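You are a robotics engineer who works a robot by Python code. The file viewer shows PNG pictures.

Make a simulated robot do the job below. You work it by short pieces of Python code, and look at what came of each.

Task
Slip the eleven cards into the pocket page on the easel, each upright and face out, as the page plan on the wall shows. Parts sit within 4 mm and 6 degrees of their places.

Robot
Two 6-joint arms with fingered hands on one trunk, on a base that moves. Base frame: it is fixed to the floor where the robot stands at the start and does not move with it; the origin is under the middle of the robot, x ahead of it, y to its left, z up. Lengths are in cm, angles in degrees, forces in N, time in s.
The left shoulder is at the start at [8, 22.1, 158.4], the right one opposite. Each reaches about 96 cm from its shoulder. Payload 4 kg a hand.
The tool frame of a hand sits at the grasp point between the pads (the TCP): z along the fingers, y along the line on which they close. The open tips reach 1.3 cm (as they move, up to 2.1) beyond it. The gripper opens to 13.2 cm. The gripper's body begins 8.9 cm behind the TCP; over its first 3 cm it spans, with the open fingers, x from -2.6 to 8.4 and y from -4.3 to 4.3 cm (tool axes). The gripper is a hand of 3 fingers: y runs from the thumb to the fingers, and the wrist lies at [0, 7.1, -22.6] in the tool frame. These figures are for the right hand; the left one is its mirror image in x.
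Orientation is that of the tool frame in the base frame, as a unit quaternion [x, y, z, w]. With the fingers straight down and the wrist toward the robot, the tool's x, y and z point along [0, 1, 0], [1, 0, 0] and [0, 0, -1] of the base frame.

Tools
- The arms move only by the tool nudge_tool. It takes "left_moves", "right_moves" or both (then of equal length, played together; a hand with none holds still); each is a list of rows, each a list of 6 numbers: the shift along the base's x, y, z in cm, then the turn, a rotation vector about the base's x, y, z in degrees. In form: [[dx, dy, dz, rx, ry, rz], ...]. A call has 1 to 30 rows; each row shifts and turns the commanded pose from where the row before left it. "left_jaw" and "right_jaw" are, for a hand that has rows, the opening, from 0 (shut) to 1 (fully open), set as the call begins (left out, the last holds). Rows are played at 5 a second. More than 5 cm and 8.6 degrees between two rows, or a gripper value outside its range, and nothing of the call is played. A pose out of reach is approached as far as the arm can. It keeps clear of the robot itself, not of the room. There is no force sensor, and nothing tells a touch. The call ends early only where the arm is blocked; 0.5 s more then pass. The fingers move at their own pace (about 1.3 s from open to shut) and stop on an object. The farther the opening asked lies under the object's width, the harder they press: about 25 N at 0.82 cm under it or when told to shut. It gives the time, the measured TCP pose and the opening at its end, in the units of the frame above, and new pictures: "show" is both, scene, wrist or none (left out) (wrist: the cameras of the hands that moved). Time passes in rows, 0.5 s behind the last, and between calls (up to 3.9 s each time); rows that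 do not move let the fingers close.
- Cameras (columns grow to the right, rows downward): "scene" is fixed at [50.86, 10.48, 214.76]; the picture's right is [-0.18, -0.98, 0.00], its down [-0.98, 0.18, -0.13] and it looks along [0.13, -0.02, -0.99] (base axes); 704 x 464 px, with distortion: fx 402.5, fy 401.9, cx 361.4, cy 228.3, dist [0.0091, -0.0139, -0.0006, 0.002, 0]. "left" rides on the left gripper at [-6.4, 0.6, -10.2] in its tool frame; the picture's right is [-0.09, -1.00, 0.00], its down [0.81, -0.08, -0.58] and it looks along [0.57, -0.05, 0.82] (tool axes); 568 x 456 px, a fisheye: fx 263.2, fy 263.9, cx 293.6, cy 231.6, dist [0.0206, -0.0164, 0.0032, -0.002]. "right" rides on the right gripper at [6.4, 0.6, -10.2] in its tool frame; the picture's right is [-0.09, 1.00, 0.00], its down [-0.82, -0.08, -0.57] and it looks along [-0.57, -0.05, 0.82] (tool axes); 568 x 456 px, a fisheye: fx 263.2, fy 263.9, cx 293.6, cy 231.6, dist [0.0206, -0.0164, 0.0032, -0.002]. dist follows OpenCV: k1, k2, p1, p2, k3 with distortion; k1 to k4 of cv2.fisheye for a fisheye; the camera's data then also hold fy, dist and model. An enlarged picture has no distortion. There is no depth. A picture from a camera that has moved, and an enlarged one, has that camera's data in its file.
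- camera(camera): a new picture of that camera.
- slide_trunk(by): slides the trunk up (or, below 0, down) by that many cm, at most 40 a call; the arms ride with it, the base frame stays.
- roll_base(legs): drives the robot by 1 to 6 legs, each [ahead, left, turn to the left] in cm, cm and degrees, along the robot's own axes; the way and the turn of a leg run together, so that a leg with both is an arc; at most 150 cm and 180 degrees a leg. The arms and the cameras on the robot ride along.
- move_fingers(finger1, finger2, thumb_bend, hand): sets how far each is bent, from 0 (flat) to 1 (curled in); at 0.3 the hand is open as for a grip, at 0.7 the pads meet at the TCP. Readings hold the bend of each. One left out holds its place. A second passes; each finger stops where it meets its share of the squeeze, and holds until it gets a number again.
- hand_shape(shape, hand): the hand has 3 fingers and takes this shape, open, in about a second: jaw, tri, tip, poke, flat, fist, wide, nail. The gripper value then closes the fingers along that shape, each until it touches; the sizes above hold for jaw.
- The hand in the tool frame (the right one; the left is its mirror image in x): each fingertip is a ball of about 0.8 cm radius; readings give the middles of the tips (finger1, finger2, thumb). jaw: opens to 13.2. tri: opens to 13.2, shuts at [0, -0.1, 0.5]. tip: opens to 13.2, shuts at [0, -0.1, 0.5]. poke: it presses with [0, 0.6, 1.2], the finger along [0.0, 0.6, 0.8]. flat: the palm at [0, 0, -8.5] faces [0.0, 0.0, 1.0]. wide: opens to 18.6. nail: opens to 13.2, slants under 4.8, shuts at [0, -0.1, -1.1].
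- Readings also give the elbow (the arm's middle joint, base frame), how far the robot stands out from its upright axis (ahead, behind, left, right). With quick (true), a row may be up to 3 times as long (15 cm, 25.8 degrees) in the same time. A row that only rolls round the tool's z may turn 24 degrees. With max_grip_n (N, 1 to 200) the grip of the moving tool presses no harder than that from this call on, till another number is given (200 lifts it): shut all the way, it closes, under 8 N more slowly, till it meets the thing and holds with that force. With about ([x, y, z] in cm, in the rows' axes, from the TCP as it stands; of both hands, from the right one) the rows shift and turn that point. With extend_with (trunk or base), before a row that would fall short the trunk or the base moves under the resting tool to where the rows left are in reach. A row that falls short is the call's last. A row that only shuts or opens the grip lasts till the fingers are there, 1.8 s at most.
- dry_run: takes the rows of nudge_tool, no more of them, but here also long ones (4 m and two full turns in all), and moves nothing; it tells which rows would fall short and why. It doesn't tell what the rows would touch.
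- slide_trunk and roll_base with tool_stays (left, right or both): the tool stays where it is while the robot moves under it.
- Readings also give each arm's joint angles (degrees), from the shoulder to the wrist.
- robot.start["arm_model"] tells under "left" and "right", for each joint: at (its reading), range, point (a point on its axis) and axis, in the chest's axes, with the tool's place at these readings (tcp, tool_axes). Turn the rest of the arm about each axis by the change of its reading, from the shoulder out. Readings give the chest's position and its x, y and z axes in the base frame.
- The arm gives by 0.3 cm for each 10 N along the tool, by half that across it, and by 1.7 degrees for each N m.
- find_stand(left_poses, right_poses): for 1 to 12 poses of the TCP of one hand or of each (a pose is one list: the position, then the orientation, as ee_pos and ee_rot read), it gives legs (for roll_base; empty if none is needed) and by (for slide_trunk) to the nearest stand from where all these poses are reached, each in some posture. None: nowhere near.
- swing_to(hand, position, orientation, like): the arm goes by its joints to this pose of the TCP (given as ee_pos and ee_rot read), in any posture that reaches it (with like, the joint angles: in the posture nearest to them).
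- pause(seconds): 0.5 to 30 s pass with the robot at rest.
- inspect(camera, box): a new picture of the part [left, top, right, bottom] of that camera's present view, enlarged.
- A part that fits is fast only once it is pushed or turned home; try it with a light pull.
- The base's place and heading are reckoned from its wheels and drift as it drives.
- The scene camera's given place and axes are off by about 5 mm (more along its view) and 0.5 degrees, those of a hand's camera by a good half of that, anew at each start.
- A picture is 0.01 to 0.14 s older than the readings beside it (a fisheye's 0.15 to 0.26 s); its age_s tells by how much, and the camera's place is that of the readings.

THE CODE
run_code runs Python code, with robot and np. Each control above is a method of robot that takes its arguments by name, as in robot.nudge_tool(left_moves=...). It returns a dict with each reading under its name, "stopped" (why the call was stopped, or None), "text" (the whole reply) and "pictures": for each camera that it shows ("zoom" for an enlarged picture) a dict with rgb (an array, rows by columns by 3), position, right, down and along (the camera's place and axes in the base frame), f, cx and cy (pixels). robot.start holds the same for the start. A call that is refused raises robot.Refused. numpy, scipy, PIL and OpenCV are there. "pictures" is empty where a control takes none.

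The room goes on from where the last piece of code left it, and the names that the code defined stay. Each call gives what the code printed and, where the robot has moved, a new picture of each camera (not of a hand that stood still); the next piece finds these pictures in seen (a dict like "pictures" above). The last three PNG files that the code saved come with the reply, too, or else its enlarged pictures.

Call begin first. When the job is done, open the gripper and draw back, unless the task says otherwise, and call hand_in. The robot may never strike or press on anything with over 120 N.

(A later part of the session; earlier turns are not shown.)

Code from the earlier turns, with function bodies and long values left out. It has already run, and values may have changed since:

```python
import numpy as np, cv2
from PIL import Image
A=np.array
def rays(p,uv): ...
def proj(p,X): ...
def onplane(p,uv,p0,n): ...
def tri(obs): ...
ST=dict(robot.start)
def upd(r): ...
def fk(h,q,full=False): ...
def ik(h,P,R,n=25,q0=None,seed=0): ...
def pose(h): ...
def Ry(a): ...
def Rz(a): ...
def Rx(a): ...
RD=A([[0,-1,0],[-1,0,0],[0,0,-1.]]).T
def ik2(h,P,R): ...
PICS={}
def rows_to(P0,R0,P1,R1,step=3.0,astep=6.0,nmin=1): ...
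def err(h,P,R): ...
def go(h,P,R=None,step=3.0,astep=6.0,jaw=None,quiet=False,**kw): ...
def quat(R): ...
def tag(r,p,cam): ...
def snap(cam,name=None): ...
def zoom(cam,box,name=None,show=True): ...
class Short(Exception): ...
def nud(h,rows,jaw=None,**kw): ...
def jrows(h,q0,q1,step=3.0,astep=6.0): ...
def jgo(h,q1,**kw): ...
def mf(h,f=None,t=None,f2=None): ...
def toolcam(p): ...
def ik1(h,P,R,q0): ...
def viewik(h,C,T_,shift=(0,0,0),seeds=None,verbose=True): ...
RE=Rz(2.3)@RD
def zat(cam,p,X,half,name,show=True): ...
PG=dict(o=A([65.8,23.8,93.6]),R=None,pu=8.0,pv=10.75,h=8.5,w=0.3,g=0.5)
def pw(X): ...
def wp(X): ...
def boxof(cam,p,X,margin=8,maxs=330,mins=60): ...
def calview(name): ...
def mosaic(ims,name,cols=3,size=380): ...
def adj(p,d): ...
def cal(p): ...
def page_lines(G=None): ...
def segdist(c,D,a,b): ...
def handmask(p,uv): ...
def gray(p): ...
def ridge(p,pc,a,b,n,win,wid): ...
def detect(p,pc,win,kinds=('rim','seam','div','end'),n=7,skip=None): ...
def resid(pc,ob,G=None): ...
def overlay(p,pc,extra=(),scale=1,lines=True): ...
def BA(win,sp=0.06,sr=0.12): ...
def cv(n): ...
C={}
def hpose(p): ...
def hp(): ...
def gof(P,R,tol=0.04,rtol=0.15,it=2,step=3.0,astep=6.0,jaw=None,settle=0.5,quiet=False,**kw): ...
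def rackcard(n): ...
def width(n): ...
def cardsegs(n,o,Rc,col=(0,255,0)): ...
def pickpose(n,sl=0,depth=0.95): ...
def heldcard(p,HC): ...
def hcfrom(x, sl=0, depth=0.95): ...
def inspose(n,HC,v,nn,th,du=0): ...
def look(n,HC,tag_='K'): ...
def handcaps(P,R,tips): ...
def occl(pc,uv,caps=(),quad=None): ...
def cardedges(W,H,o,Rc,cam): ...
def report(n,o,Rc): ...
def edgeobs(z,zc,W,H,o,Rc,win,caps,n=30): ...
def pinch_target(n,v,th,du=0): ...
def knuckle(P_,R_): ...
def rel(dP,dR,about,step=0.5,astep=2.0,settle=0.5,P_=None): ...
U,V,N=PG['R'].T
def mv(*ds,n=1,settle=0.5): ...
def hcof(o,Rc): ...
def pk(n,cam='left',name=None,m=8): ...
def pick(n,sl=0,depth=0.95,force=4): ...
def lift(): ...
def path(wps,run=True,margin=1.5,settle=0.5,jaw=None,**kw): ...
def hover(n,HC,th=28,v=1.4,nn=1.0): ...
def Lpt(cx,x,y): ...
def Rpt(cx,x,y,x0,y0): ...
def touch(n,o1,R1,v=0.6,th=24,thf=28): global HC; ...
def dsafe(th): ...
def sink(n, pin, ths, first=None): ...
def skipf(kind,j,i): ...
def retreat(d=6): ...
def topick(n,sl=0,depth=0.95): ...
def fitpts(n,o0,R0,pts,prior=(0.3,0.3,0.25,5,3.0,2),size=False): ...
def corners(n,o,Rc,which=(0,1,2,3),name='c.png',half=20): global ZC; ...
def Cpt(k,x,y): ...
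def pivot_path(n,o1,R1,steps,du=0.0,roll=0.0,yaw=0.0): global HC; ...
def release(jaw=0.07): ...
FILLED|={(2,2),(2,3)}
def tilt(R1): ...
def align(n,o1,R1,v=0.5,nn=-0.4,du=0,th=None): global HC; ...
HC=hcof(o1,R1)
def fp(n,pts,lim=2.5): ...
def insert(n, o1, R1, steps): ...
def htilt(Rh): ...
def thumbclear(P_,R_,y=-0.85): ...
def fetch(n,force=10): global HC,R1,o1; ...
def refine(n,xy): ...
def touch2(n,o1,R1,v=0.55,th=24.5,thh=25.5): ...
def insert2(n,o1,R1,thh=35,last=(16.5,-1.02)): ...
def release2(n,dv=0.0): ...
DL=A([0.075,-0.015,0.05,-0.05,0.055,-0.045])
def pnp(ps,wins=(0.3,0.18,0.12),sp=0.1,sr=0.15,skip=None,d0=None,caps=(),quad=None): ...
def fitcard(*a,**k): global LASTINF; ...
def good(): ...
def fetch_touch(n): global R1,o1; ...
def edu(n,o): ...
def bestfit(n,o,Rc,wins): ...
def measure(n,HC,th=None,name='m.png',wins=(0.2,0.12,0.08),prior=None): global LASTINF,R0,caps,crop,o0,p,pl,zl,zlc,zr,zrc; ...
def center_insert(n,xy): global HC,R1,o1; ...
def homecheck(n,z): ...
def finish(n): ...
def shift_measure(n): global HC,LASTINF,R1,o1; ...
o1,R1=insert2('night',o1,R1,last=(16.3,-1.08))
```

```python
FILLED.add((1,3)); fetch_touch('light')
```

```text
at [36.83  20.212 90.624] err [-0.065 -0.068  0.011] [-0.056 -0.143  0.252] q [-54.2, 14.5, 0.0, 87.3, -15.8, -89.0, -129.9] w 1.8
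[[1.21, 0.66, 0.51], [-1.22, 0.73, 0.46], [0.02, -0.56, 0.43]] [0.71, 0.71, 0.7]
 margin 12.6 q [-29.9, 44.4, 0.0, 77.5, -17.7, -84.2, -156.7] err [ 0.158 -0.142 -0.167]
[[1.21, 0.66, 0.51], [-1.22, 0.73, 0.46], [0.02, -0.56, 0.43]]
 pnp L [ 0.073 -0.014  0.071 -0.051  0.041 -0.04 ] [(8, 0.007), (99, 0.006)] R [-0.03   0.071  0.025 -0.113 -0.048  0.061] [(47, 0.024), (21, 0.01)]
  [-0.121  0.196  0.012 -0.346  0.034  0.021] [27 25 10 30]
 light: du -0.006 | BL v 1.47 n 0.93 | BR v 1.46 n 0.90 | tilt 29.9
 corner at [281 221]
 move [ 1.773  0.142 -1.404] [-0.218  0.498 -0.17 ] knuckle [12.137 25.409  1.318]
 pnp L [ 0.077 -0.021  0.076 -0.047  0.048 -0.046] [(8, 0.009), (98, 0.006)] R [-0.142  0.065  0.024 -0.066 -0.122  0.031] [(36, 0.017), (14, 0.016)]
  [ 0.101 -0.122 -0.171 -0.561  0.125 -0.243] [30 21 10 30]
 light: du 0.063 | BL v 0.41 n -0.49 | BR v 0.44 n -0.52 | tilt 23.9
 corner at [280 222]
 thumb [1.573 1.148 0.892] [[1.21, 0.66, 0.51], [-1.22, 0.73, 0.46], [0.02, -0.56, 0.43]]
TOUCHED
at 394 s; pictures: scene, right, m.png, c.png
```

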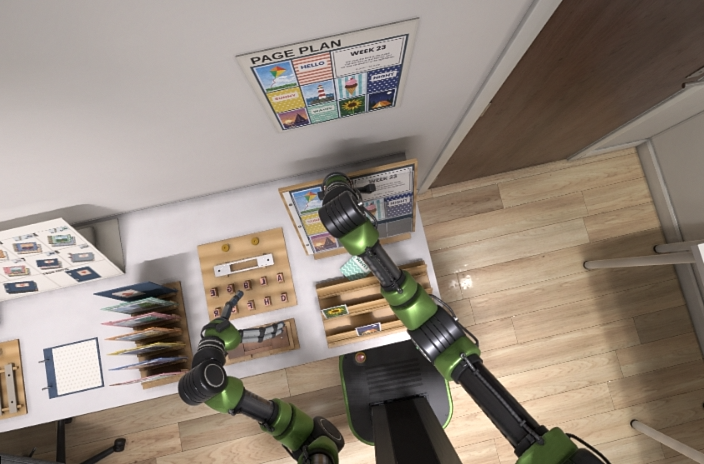

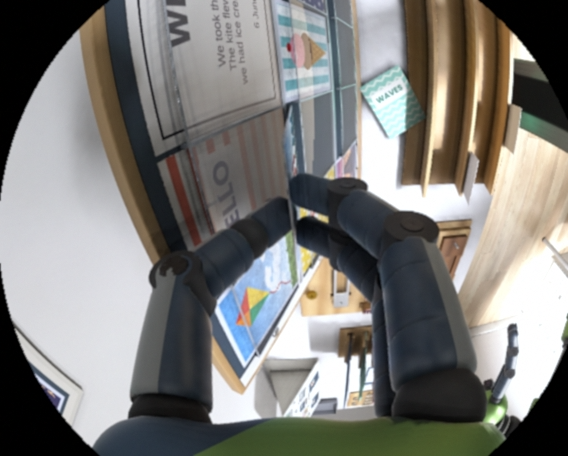

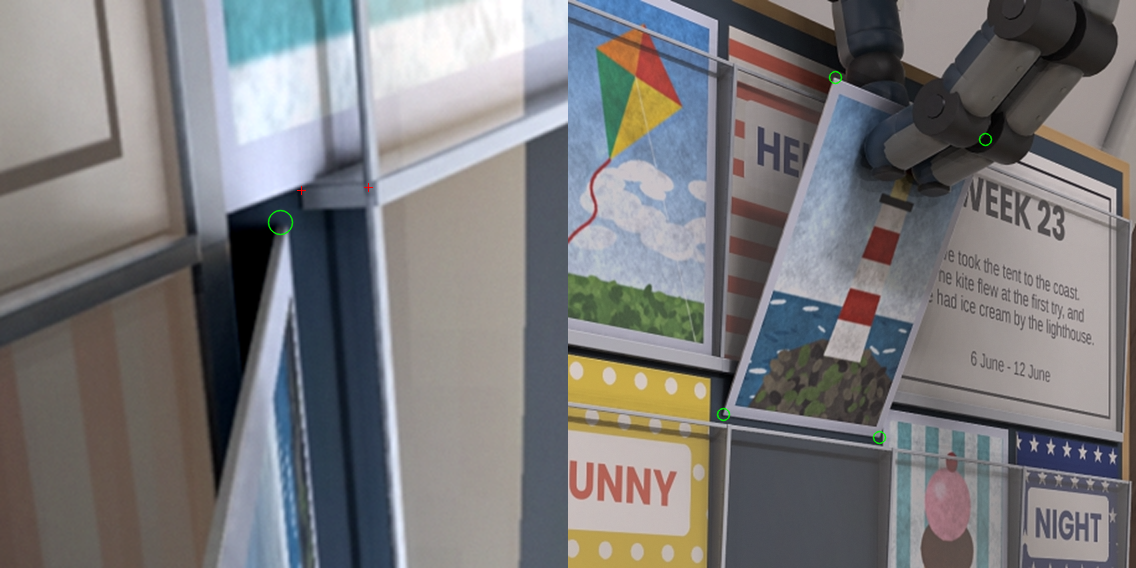

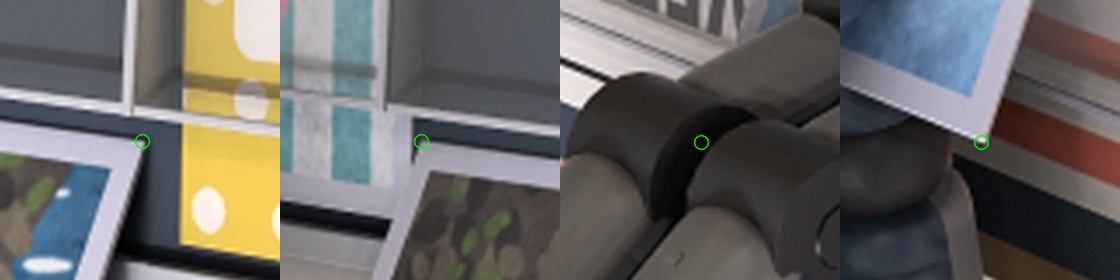

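```python
center_insert('light',(281,218))
```

```text
[30 21 10 30] 0.0035 [279.815 219.174]
 light: du 0.081 | BL v 0.42 n -0.50 | BR v 0.44 n -0.53 | tilt 23.8
 pnp L [ 0.076 -0.017  0.068 -0.05   0.05  -0.035] [(90, 0.006)] R [-0.147  0.062  0.016 -0.063 -0.107  0.025] [(31, 0.019), (24, 0.004)]
  [0.035 0.006 0.03  0.126 0.081 0.267] [30 20 10 30]
 light: du 0.060 | BL v 0.40 n -0.49 | BR v 0.46 n -0.51 | tilt 24.0
 corner at [282 222]
 pnp L [ 0.076 -0.017  0.068 -0.049  0.051 -0.036] [(90, 0.006)] R [ 0.009  0.014  0.025 -0.04  -0.051  0.005] [(37, 0.016), (25, 0.003)]
  [-0.019  0.03   0.061  0.351  0.146  0.26 ] [30 19  8 30]
 light: du 0.005 | BL v 0.41 n -0.47 | BR v 0.51 n -0.50 | tilt 24.3
 corner at [280 220]
 light: du 0.023 | BL v 0.41 n -0.47 | BR v 0.51 n -0.50 | tilt 24.3
 end q [ -31.   41.    0.   76.  -23.  -72. -154.] knuckle [11.87  24.589  1.189] rows 12
 pnp L [ 0.075 -0.016  0.067 -0.047  0.046 -0.033] [(90, 0.006)] R [-0.024  0.018  0.024 -0.032 -0.01  -0.001] [(31, 0.014)]
  [-0.082 -0.05  -0.07  -0.849 -0.013 -0.248] [29 19 11 27]
 light: du -0.155 | BL v -1.11 n -0.47 | BR v -1.06 n -0.50 | tilt 15.6
 corner at [383 220]
 thumb [0.406 0.245 0.608] open [ 0.027 -0.02   0.441] [[1.21, 0.69, 0.53], [-1.29, 0.6, 0.48], [-0.07, -0.75, 0.38]] hand tilt 34.84556616172126
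at 400 s; pictures: scene, right, m.png
```

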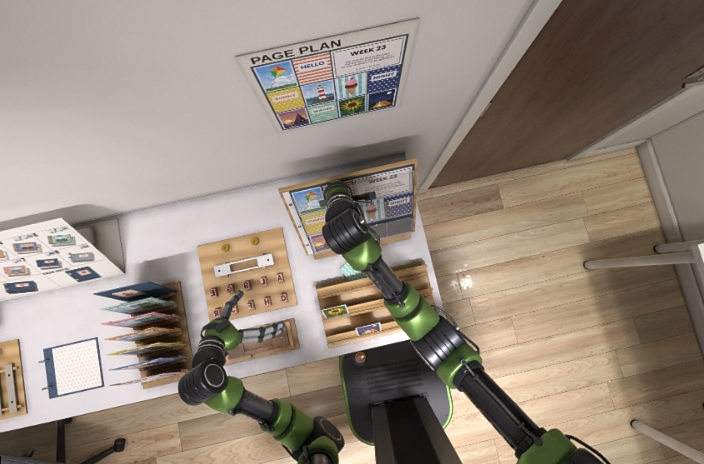

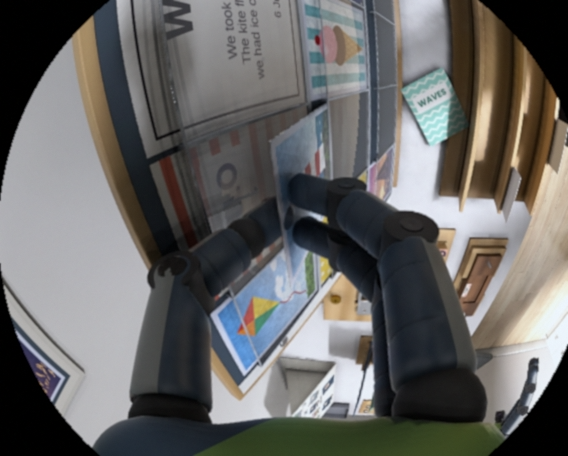

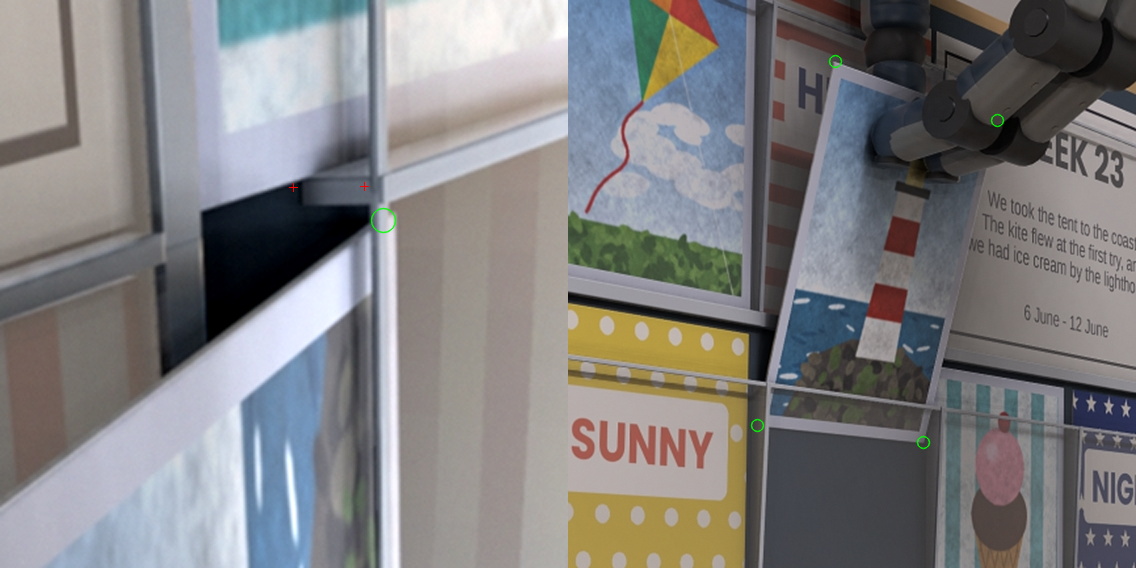

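```python
mv(N*0.09+U*0.03,n=1)
if finish('light'): fetch_touch('tent')
```

```text
[[1.12, 0.65, 0.64], [-1.15, 0.69, 0.64], [0.07, -0.93, 0.43]]
[[1.18, 1.16, 0.64], [-1.16, 1.06, 0.59], [0.02, -1.18, 0.44]] 0.61
 home check light top edge v 1.43 support 30
at [37.232 11.603 90.5  ] err [-0.028  0.216 -0.114] [0.231 0.111 0.208] q [-46.4, 4.6, 0.0, 100.0, -13.6, -89.8, -137.8] w 2.06
[[1.06, 0.52, 0.51], [-1.17, 0.44, 0.53], [-0.05, -0.78, 0.22]] [0.71, 0.71, 0.72]
 margin 4.0 q [-16.2, 23.6, 0.0, 96.4, -9.2, -79.8, -167.8] err [-0.095  0.069  0.041]
[[1.16, 0.41, 0.49], [-1.1, 0.44, 0.44], [0.05, -0.89, 0.34]]
 pnp L [ 0.087 -0.017  0.075 -0.053  0.029 -0.011] [(32, 0.017), (80, 0.01)] R [-0.052 -0.023  0.011  0.023 -0.065 -0.046] [(17, 0.019), (21, 0.004)]
  [ 0.092  0.085 -0.175  0.286  0.348  0.017] [30 23 10 30]
 tent: du 0.009 | BL v 1.60 n 0.93 | BR v 1.61 n 0.89 | tilt 30.6
 corner at [281 220]
 move [ 1.821  0.134 -1.519] [-0.055  0.571 -0.295] knuckle [28.018 14.594  1.534]
 pnp L [ 0.086 -0.022  0.074 -0.049  0.036 -0.032] [(42, 0.009), (80, 0.008)] R [-0.01   0.019  0.007 -0.029  0.024 -0.064] [(22, 0.033), (14, 0.002)]
  [ 0.132  0.135 -0.054 -1.07   0.307 -0.355] [30 22 12 30]
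 tent: du 0.146 | BL v 0.44 n -0.54 | BR v 0.38 n -0.56 | tilt 23.4
 corner at [280 220]
 thumb [1.464 0.978 0.571] [[1.16, 0.41, 0.49], [-1.1, 0.44, 0.44], [0.05, -0.89, 0.34]]
TOUCHED
at 432 s; pictures: scene, right, done.png, m.png, c.png
```

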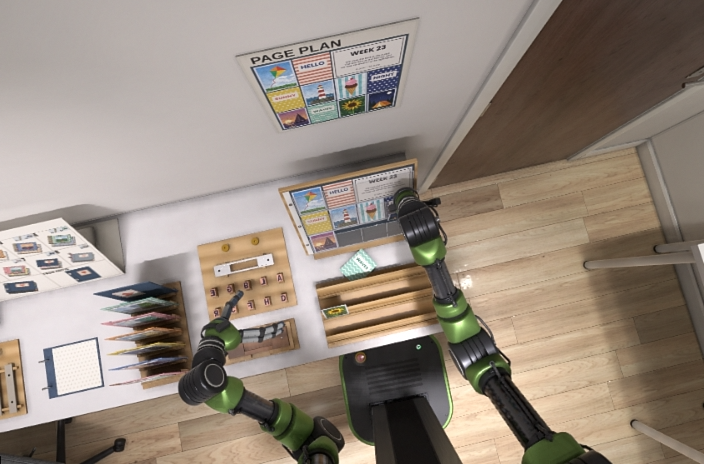

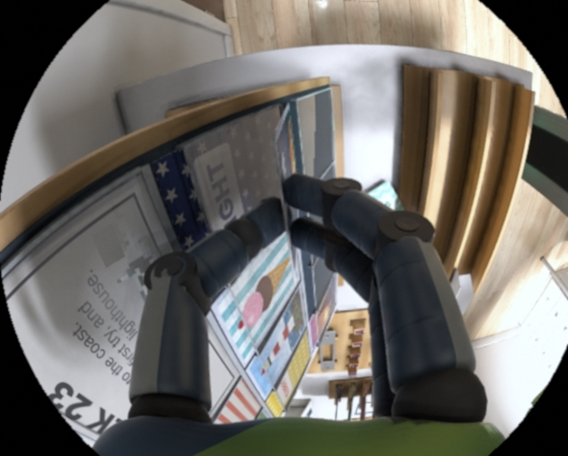

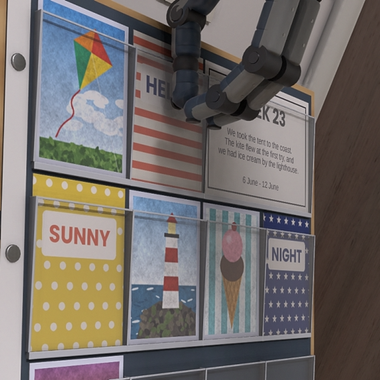

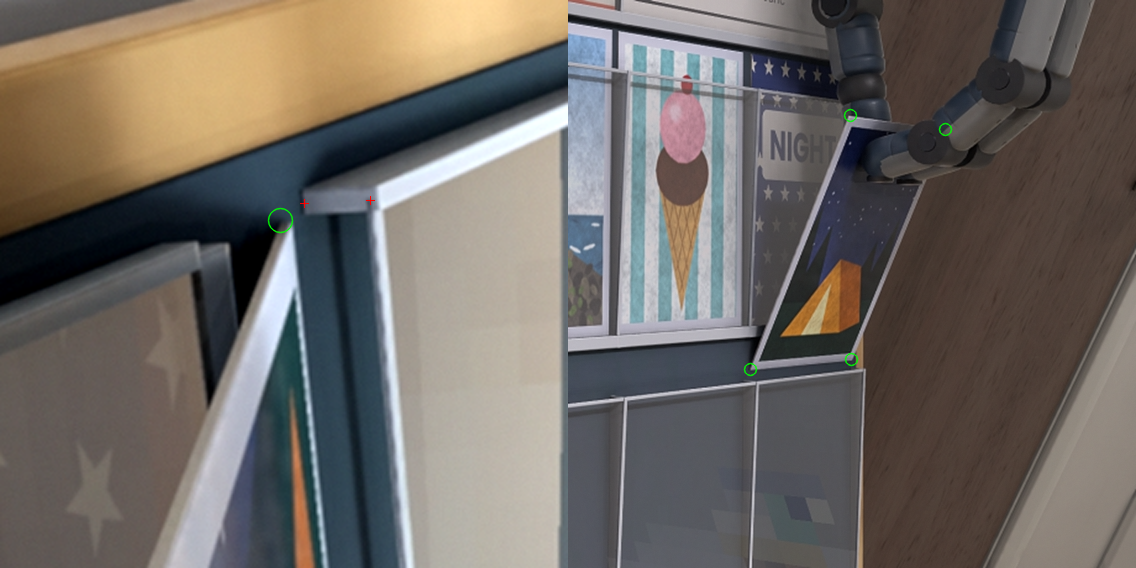

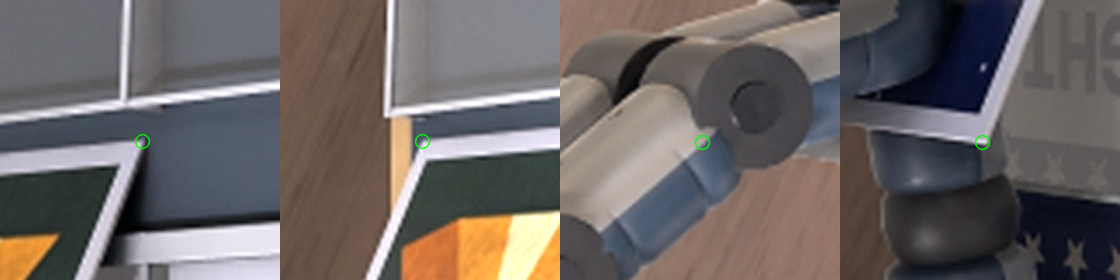

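```python
center_insert('tent',(288,218))
```

```text
[30 21 12 30] 0.001 [283.586 219.826]
 tent: du 0.152 | BL v 0.44 n -0.53 | BR v 0.38 n -0.54 | tilt 23.3
 pnp L [ 0.076 -0.026  0.081 -0.053  0.032 -0.01 ] [(41, 0.019), (80, 0.011)] R [-0.028 -0.089  0.015  0.056 -0.106 -0.123] [(23, 0.023), (27, 0.007)]
  [-0.079  0.061  0.009  0.102  0.288  0.463] [30 23 11 30]
 tent: du -0.009 | BL v 0.46 n -0.51 | BR v 0.48 n -0.53 | tilt 23.4
 corner at [282 220]
 tent: du -0.004 | BL v 0.46 n -0.51 | BR v 0.48 n -0.53 | tilt 23.4
 end q [ -17.   20.    0.   93.  -12.  -65. -165.] knuckle [27.851 13.588  1.408] rows 12
 pnp L [ 0.079 -0.028  0.077 -0.058  0.033 -0.027] [(34, 0.018), (69, 0.011)] R [-0.015  0.024  0.017 -0.041 -0.015 -0.051] [(26, 0.023), (2, 0.01)]
  [-0.142  0.115 -0.031  0.198  0.235  0.037] [29 23 18 27]
 tent: du 0.059 | BL v -1.10 n -0.51 | BR v -1.03 n -0.53 | tilt 16.7
 corner at [347 222]
 thumb [0.673 0.503 0.674] open [0.294 0.237 0.503] [[1.16, 0.41, 0.49], [-1.1, 0.44, 0.44], [0.09, -1.0, 0.35]] hand tilt 34.61645821657076
at 437 s; pictures: scene, right, m.png
```

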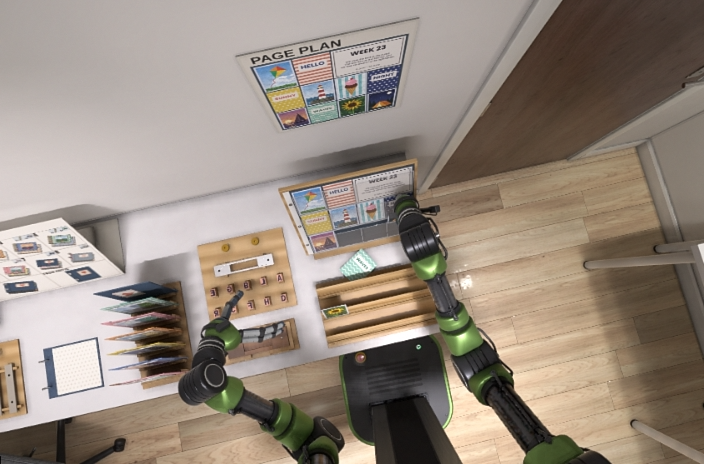

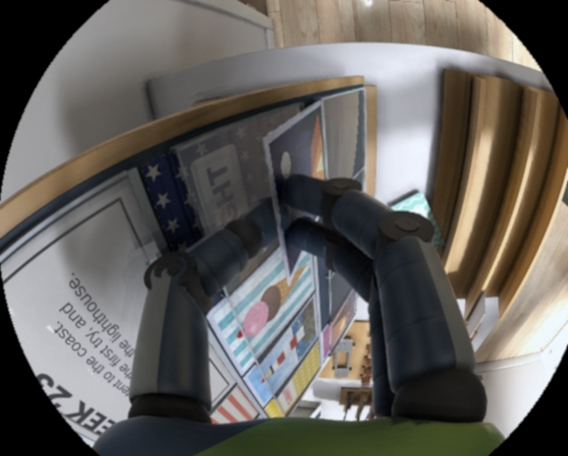

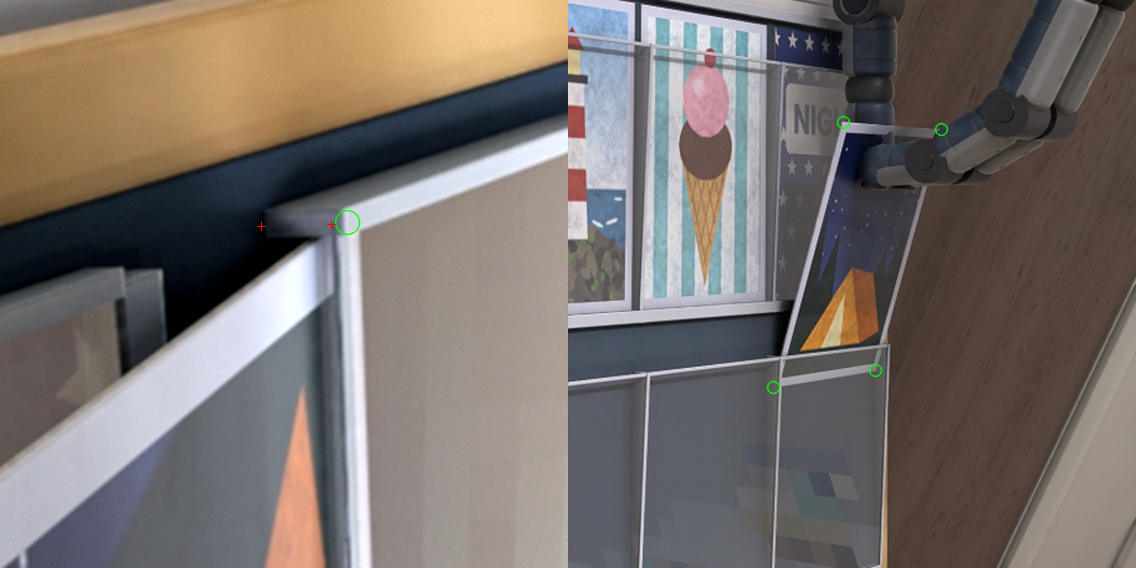

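```python
mv(-N*0.1,n=1)
if finish('tent'): fetch_touch('sunfl')
```

```text
[[1.19, 0.48, 0.62], [-1.24, 0.56, 0.55], [-0.01, -1.1, 0.4]]
[[1.14, 1.11, 0.56], [-1.23, 1.09, 0.6], [-0.05, -1.3, 0.52]] 0.39
 home check tent top edge v 1.65 support 30
at 443 s; pictures: scene, right, done.png
```

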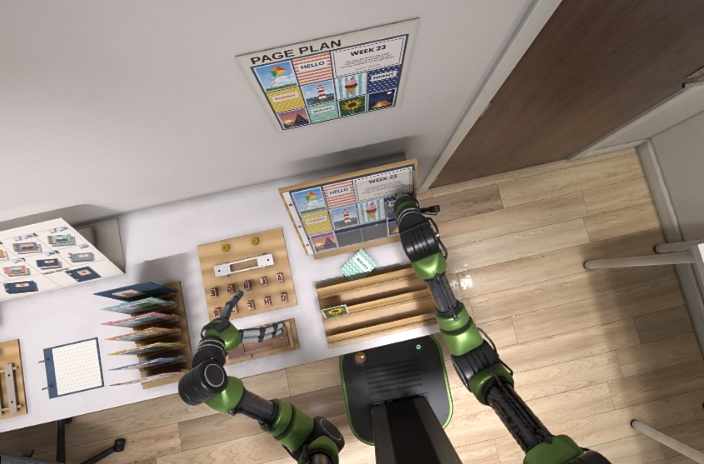

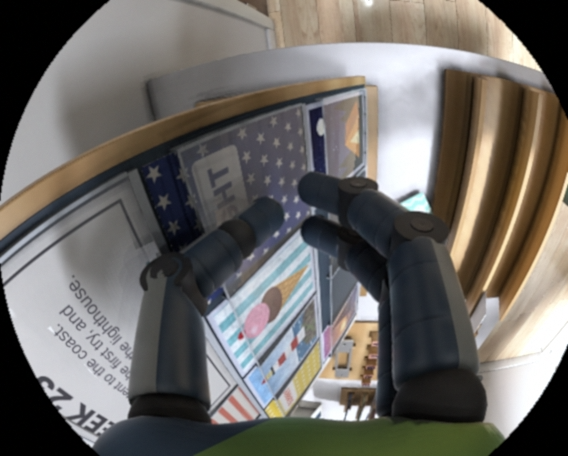

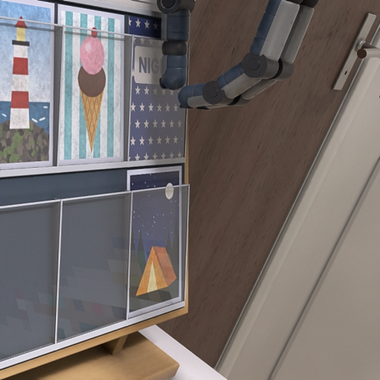

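```python
pl=snap('left'); z=zat('left',cal(pl),pw([28,-3,0])[0],36,None); zc=adj(cal(z),DL); im=z['rgb'].copy()
for s in cardsegs('tent',pw([3.5*PG['pu'],-8.73,-0.48])[0],PG['R']):
    c=proj(zc,s[0])[0]; cv2.circle(im,(int(round(c[0])),int(round(c[1]))),5,(0,255,0),1,cv2.LINE_AA)
Image.fromarray(im[::-1,::-1]).save('done.png')
FILLED.add((0,3)); fetch_touch('sunfl')
```

```text
at [44.454 20.522 90.703] err [ 0.062 -0.006  0.09 ] [ 0.289 -0.5    0.041] q [-47.7, 22.2, 0.0, 76.5, -14.4, -83.9, -135.0] w 1.98
[[1.24, 0.64, 0.49], [-1.12, 0.58, 0.54], [-0.01, -0.67, 0.39]] [0.71, 0.71, 0.71]
 margin 11.6 q [-24.5, 27.4, 0.0, 90.2, -14.7, -79.2, -160.3] err [ 0.248 -0.113 -0.087]
[[1.24, 0.64, 0.49], [-1.12, 0.58, 0.54], [-0.01, -0.67, 0.39]]
 pnp L [ 0.067 -0.021  0.076 -0.053  0.042 -0.027] [(20, 0.011), (45, 0.009)] R [ 0.042 -0.001 -0.005  0.005  0.036  0.033] [(8, 0.067), (9, 0.005)]
  [-0.033 -0.099  0.085 -0.358 -0.229  0.285] [30 23  8 30]
 sunfl: du 0.181 | BL v 1.24 n 0.80 | BR v 1.29 n 0.85 | tilt 29.6
 corner at [282 220]
 move [ 1.727  0.205 -1.185] [0.532 0.272 0.181] knuckle [20.083 14.883  1.4  ]
 pnp L [ 0.067 -0.031  0.082 -0.052  0.046 -0.026] [(23, 0.017), (45, 0.01)] R [ 0.041 -0.055  0.032  0.032 -0.105 -0.037] [(10, 0.021), (16, 0.013)]
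  [-0.008 -0.011 -0.162 -0.745  0.489  0.191] [30 22  9 30]
 sunfl: du -0.021 | BL v 0.45 n -0.51 | BR v 0.48 n -0.54 | tilt 23.8
 corner at [280 220]
 thumb [1.547 1.203 0.644] [[1.26, 0.53, 0.54], [-1.2, 0.48, 0.53], [0.0, -0.77, 0.33]]
TOUCHED
at 466 s; pictures: scene, right, done.png, m.png, c.png
```

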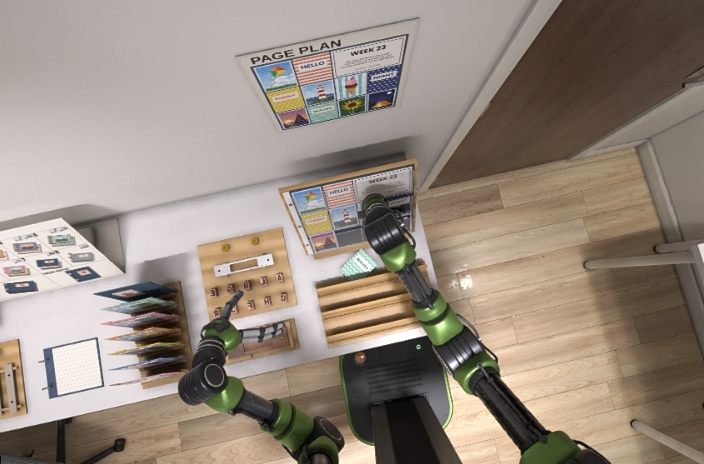

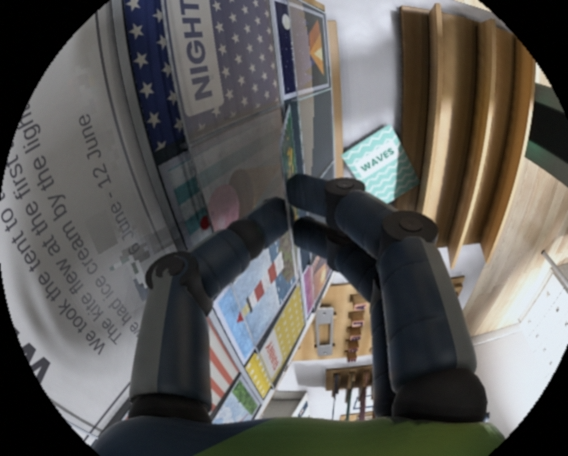

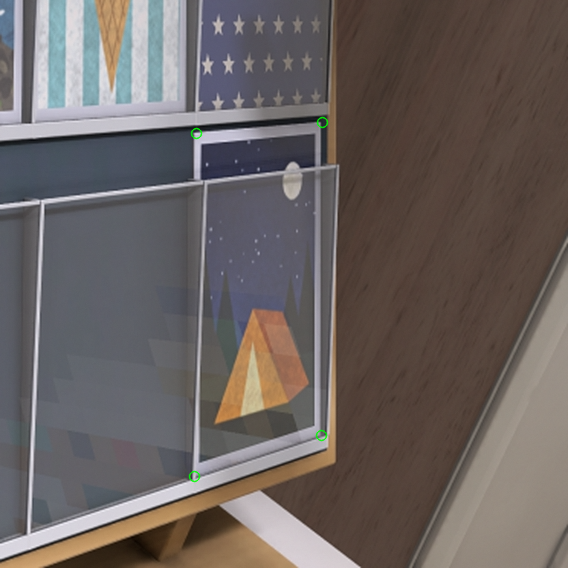

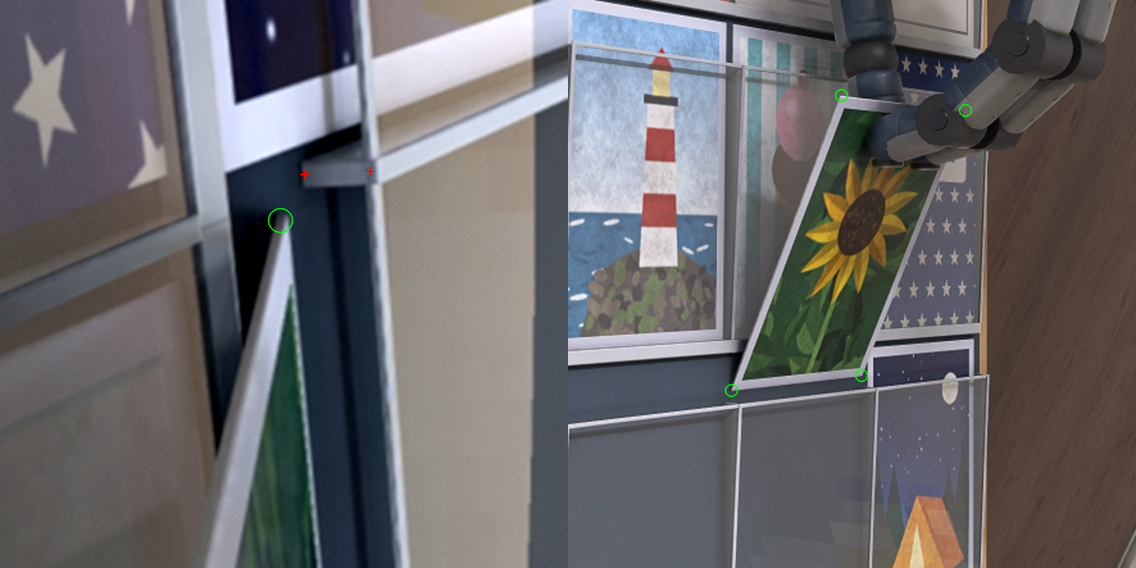

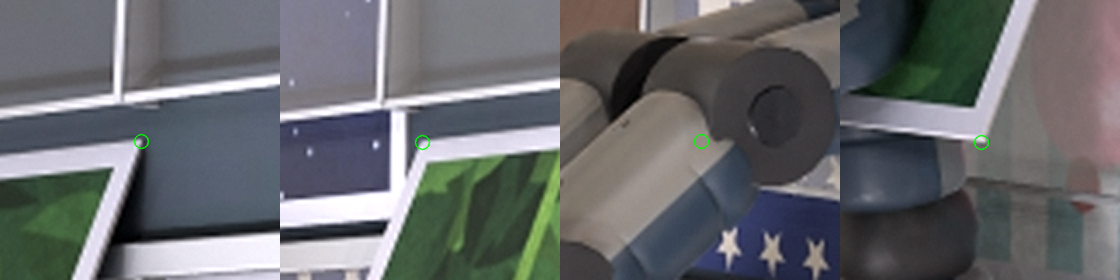

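```python
center_insert('sunfl',(283,215))
```

```text
[30 22  9 30] 0.0025 [280.112 216.515]
 sunfl: du 0.004 | BL v 0.45 n -0.52 | BR v 0.47 n -0.54 | tilt 23.7
 sunfl: du 0.004 | BL v 0.45 n -0.52 | BR v 0.47 n -0.54 | tilt 23.7
 end q [ -25.   24.    0.   88.  -18.  -65. -157.] knuckle [20.075 13.827  1.364] rows 12
 pnp L [ 0.069 -0.031  0.075 -0.061  0.052 -0.047] [(14, 0.011), (35, 0.01)] R [-0.077 -0.016  0.018  0.01  -0.083 -0.026] [(13, 0.019)]
  [ 0.049  0.123 -0.136  0.578  0.028  0.309] [29 20 14 28]
 sunfl: du 0.086 | BL v -1.07 n -0.52 | BR v -1.00 n -0.55 | tilt 17.1
 corner at [352 221]
 thumb [0.76  0.598 0.78 ] open [0.382 0.334 0.61 ] [[1.2, 0.53, 0.4], [-1.2, 0.45, 0.47], [-0.02, -0.88, 0.39]] hand tilt 34.81137518730214
at 470 s; pictures: scene, right, m.png
```

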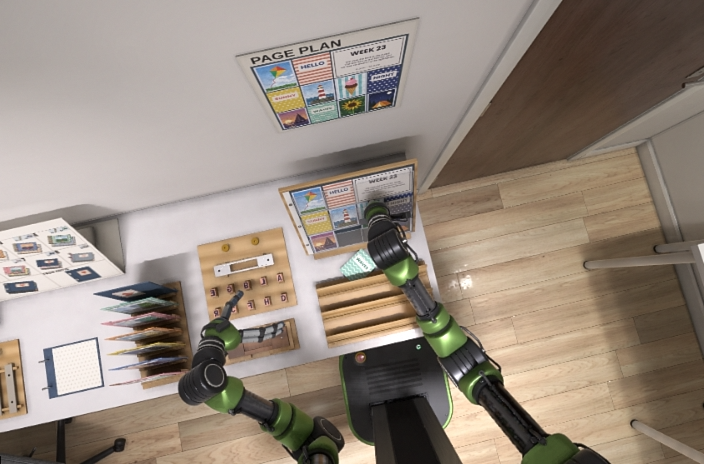

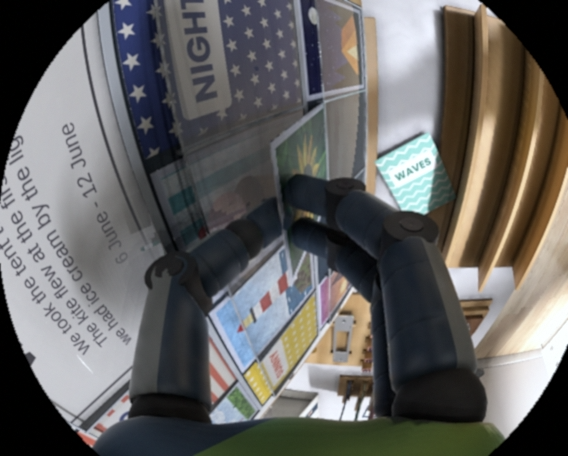

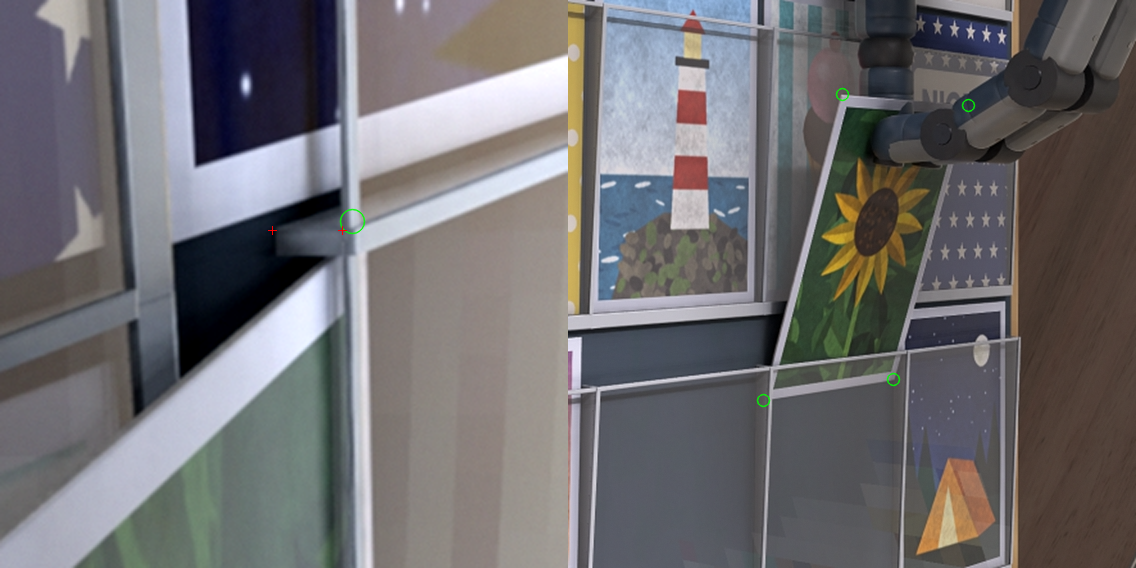

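```python
mv(-N*0.17,n=2)
print(finish('sunfl')); FILLED.add((0,2))
retreat()
path([([56,8,100],RE)],jaw=0.6); upd(robot.pause(seconds=1))
p=snap('right','W1'); zat('right',cal(p),[56,11,81],95,'W1z',show=False)
pl=snap('left','W2'); zat('left',cal(pl),[56,11,82],55,'W2z',show=False)
mosaic([PICS['W1z']['rgb'],PICS['W2z']['rgb']],'m.png',cols=2,size=568)
```

```text
[[1.27, 0.73, 0.6], [-1.2, 0.64, 0.51], [-0.01, -1.04, 0.46]]
[[1.23, 1.14, 0.61], [-1.13, 1.16, 0.48], [0.0, -1.28, 0.38]] 0.61
 home check sunfl top edge v 1.64 support 30
False
at 483 s; pictures: scene, right, done.png, m.png
```

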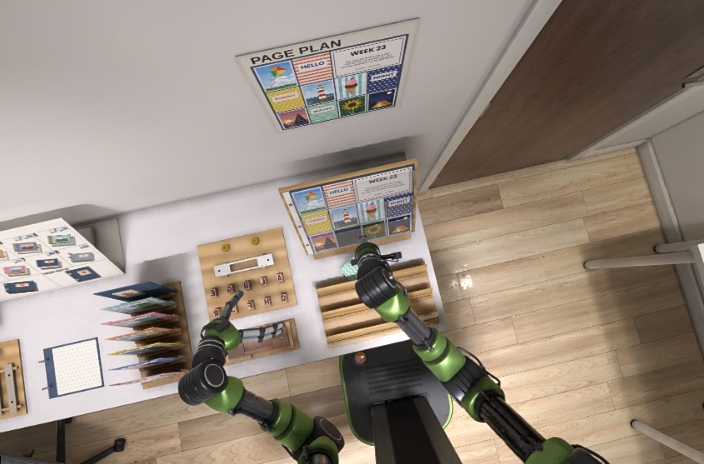

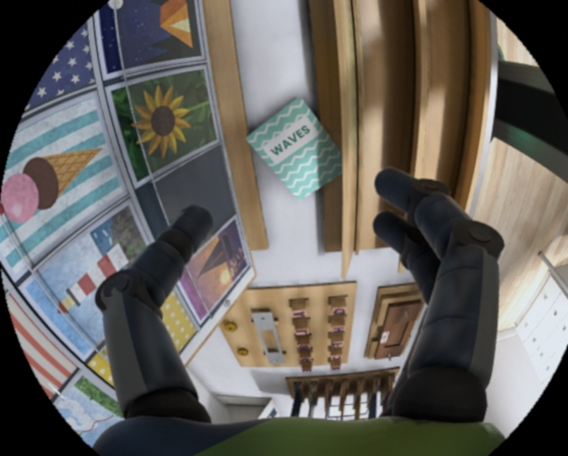

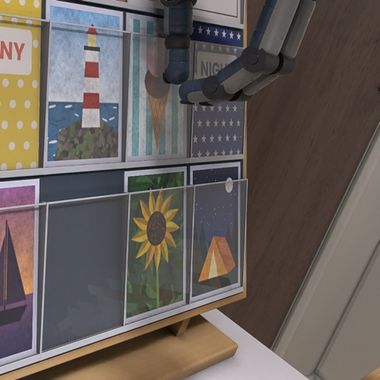

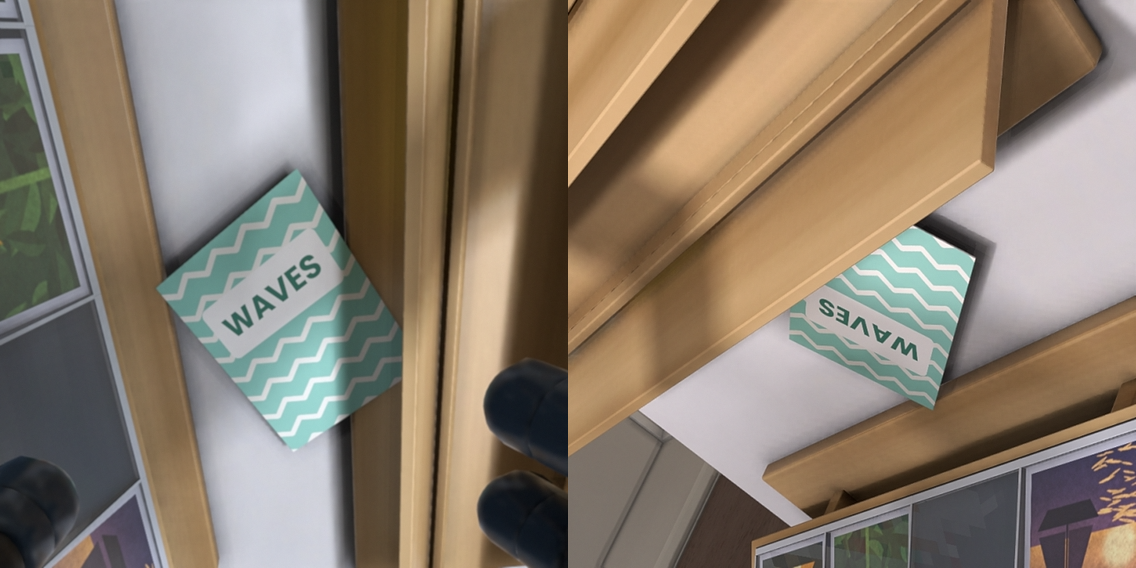

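```python
w1=cal(PICS['W1z']); w2=adj(cal(PICS['W2z']),DL)
for k,a,b in(('TL',[157,289],[933-568,409]),('TR',[297,170],[790-568,338]),('BL',[294,452],[976-568,257])): C['f'+k],e_=tri([(w1,a),(w2,b)]); print(k,C['f'+k],e_)
print('rack base edge',onplane(w1,[[338,40],[342,200],[355,540]],[0,0,81.0],[0,0,1]))
print('easel base edge',onplane(w1,[[128,70],[185,400],[213,550]],[0,0,81.2],[0,0,1]), onplane(w2,[[770-568,478],[1130-568,308]],[0,0,81.2],[0,0,1]))
print('rail top rear',onplane(w1,[[408,40],[402,540]],[0,0,86],[0,0,1]),onplane(w2,[[993-568,169],[600-568,432]],[0,0,86],[0,0,1]))
RS=A([[-1,0,0],[0,1,0],[0,0,-1.]]).T   # fingers left, thumb right, camera toward the robot
for yaw in(-15,0,15): print(yaw,ik2('right',A([56,11,82.5]),Rz(yaw)@RS))
for P,t in(([57,11,95],0),([58,11,100],-40),([68.5,12,101],-79)): print(P,t,ik2('right',A(P),Rz(2.4)@Ry(t)@RS))
print(ST['right_joint angles'])
```

```text
TL [61.424  8.999 81.148] [0.006 0.006]
TR [55.138  4.751 81.023] [0.019 0.019]
BL [55.746 17.432 81.036] [0.011 0.011]
rack base edge [[53.49   0.697 81.   ]
 [53.325  5.918 81.   ]
 [52.524 23.216 81.   ]]
easel base edge [[61.206  1.179 81.2  ]
 [60.898 14.233 81.2  ]
 [60.564 23.389 81.2  ]] [[61.968 -6.933 81.2  ]
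 [60.21  22.244 81.2  ]]
rail top rear [[51.746  0.979 86.   ]
 [50.851 19.606 86.   ]] [[51.019 25.048 86.   ]
 [52.309 -6.246 86.   ]]
-15 []
0 [([-38, 44, 0, 21, -30, -93, -46], 'ok'), ([-38, 45, 0, 21, 150, 93, 134], 'ok')]
15 [([-39, 37, 0, 36, -36, -91, -61], 'ok'), ([-39, 37, 0, 36, 144, 91, 119], 'ok')]
[57, 11, 95] 0 [([-38, 35, 0, 60, -36, -116, -65], 'X'), ([-38, 35, 0, 60, 144, 116, 115], 'X')]
[58, 11, 100] -40 [([-47, 17, 0, 88, -56, -105, -46], 'ok'), ([-47, 17, 0, 88, 124, 105, 134], 'ok')]
[68.5, 12, 101] -79 [([-45, 22, 0, 60, -82, -82, -1], 'ok'), ([-45, 22, 0, 60, 98, 82, 179], 'X')]
[-33.8, 15.9, 0.0, 99.5, -20.0, -79.9, -151.5]
at 483 s; pictures: none, as the robot has not moved
```

```python
r=upd(robot.slide_trunk(by=-5)); print(ST['left_ee_pos'],ST['right_ee_pos'],ST['chest position'])
cen=(C['fTR']+C['fBL'])/2; print(cen)
RS0=Rz(-10)@RS
path([([54,9,95],Rz(-45)@Ry(-12)@RD),([55,10,92],Ry(-25)@RS0),([cen[0]+0.3,cen[1],85],RS0,1.5)],jaw=0.31)
print(hp()[0],ST['right_joint angles'],ST['right_fingertips'])
p=snap('right'); zat('right',cal(p),cen,105,'a')
```

```text
[47.72, 38.56, 103.14] [56.06, 8.11, 94.89] [2.22, 4.16, 141.69]
[55.442 11.092 81.03 ]
bad [54.733  9.733 92.8  ] [ -44.   21.    0.   85.  -48. -114.  -61.] True
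Traceback (most recent call last):
  File "code90", line 5, in <module>
    path([([54,9,95],Rz(-45)@Ry(-12)@RD),([55,10,92],Ry(-25)@RS0),([cen[0]+0.3,cen[1],85],RS0,1.5)],jaw=0.31)
    ~~~~^^^^^^^^^^^^^^^^^^^^^^^^^^^^^^^^^^^^^^^^^^^^^^^^^^^^^^^^^^^^^^^^^^^^^^^^^^^^^^^^^^^^^^^^^^^^^^^^^^^^^
  File "code40", line 9, in path
    if m<margin and m<=lo[0]-0.3 or not ok: print('bad',P_,np.round(q),ok); raise Short()
                                                                            ^^^^^^^^^^^^^
Short
at 484 s; pictures: scene, right, left
```

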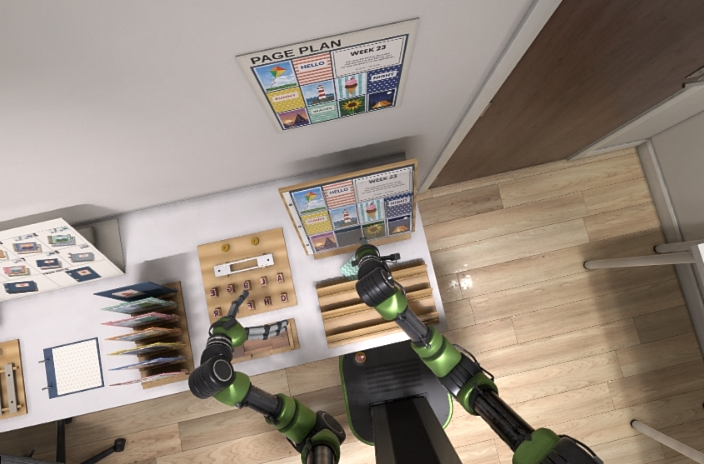

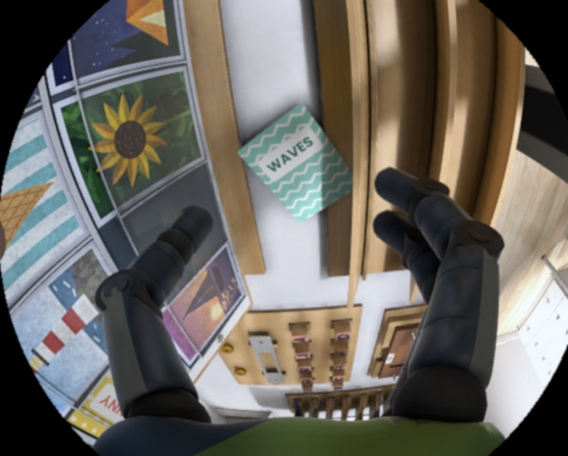

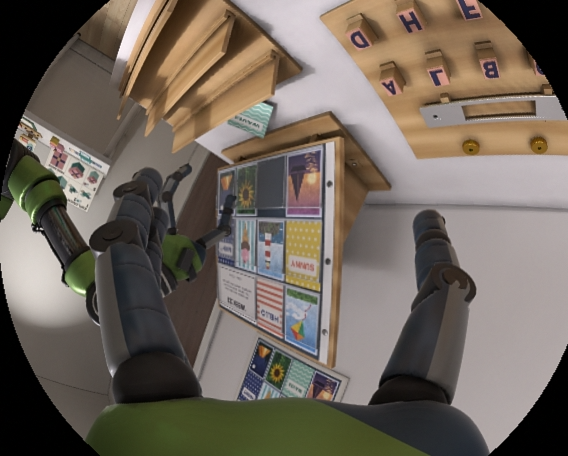

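```python
nud('right',[[0]*6]*4,jaw=0.31)
wp_=[([56.5,10,89.5],RE),([57,10.5,88.5],Rz(-50)@Ry(-10)@RD),([57,11,87.5],Ry(-15)@RS0),([cen[0]+0.3,cen[1],84.5],RS0,1.5)]
print(path(wp_))
print(hp()[0],ST['right_joint angles'],ST['right_fingertips'])
p=snap('right'); zat('right',cal(p),cen,105,'a')
```

```text
bad [57.  11.  87.5] [ -40.   29.    0.   66.  -36. -114.  -44.] True
Traceback (most recent call last):
  File "code91", line 4, in <module>
    print(path(wp_))
          ~~~~^^^^^
  File "code40", line 9, in path
    if m<margin and m<=lo[0]-0.3 or not ok: print('bad',P_,np.round(q),ok); raise Short()
                                                                            ^^^^^^^^^^^^^
Short
at 486 s; pictures: scene, right
```

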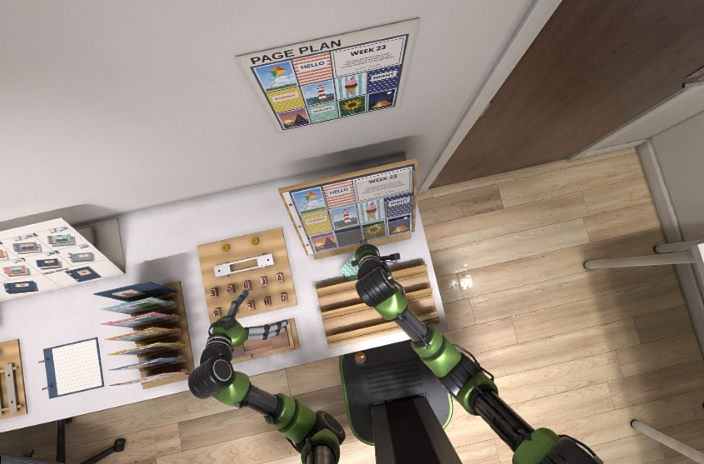

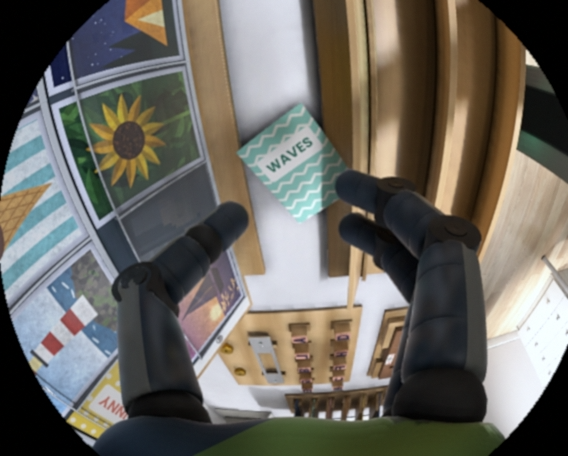

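```python
QS=[-38,35,0,60,-36,-100,-55]
for P,R,nm in [([55.8,11,82.5],Rz(-10)@RS,'low -10'),([56.5,11,82.5],Rz(20)@RS,'low 20'),([58.5,11,81.6],Rz(2)@RS,'grip'),([55.8,11,85],Rz(-10)@RS,'85'),([58.5,11,88],Rz(2)@RS,'88'),([57,11,88],Rx(15)@Rz(-10)@RS,'88 lean'),([58,11,93],Rx(20)@RS,'93 lean'),([58,11,95],Ry(-40)@Rx(20)@RS,'95 p40'),([60,11,99],Ry(-79)@Rx(10)@RS,'99 p79'),([64,12,102],Rz(2.4)@Ry(-79)@RS,'hover'),([68.5,12,100],Rz(2.4)@Ry(-79)@RS,'ins')]:
    q,ok=ik1('right',A(P,float),R,QS); print(nm,ok,np.round(q))
```

```text
low -10 True [ -37.   39.    0.   41.  -27. -109.  -45.]
low 20 True [-39.  32.   0.  52. -38. -98. -72.]
grip True [-37.  44.   0.  30. -32. -98. -53.]
85 True [ -37.   37.    0.   48.  -28. -114.  -48.]
88 True [ -37.   39.    0.   51.  -34. -111.  -62.]
88 lean True [ -32.   31.    0.   65.  -19. -114.  -54.]
93 lean True [ -30.   30.    0.   76.  -19. -115.  -66.]
95 p40 True [-40.   9.   0. 100. -41. -91. -50.]
99 p79 True [-50.   6.   0.  88. -80. -81. -11.]
hover True [-49.  16.   0.  80. -81. -88. -13.]
ins True [-45.  21.   0.  69. -82. -83.  -8.]
at 486 s; pictures: none, as the robot has not moved
```

```python
RS0=Rz(0)@RS
wp_=[([56.5,10,89.5],RE),([57,10.5,88.5],Rz(-45)@RD),([57,11,87.5],Rz(18)@RS),([cen[0]+0.3,cen[1],84.5],RS0,1.5)]
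print(path(wp_))
print(hp()[0],ST['right_joint angles'],ST['right_fingertips'])
p=snap('right'); zat('right',cal(p),cen,105,'a')
```

```text
4.930879097059673
[55.548 11.078 84.712] [-38.4, 34.1, 0.0, 53.4, -32.8, -111.6, -57.0] [[1.24, 2.78, 0.47], [-1.11, 2.88, 0.52], [-0.04, -3.06, 0.38]]
at 493 s; pictures: scene, right, a.png
```

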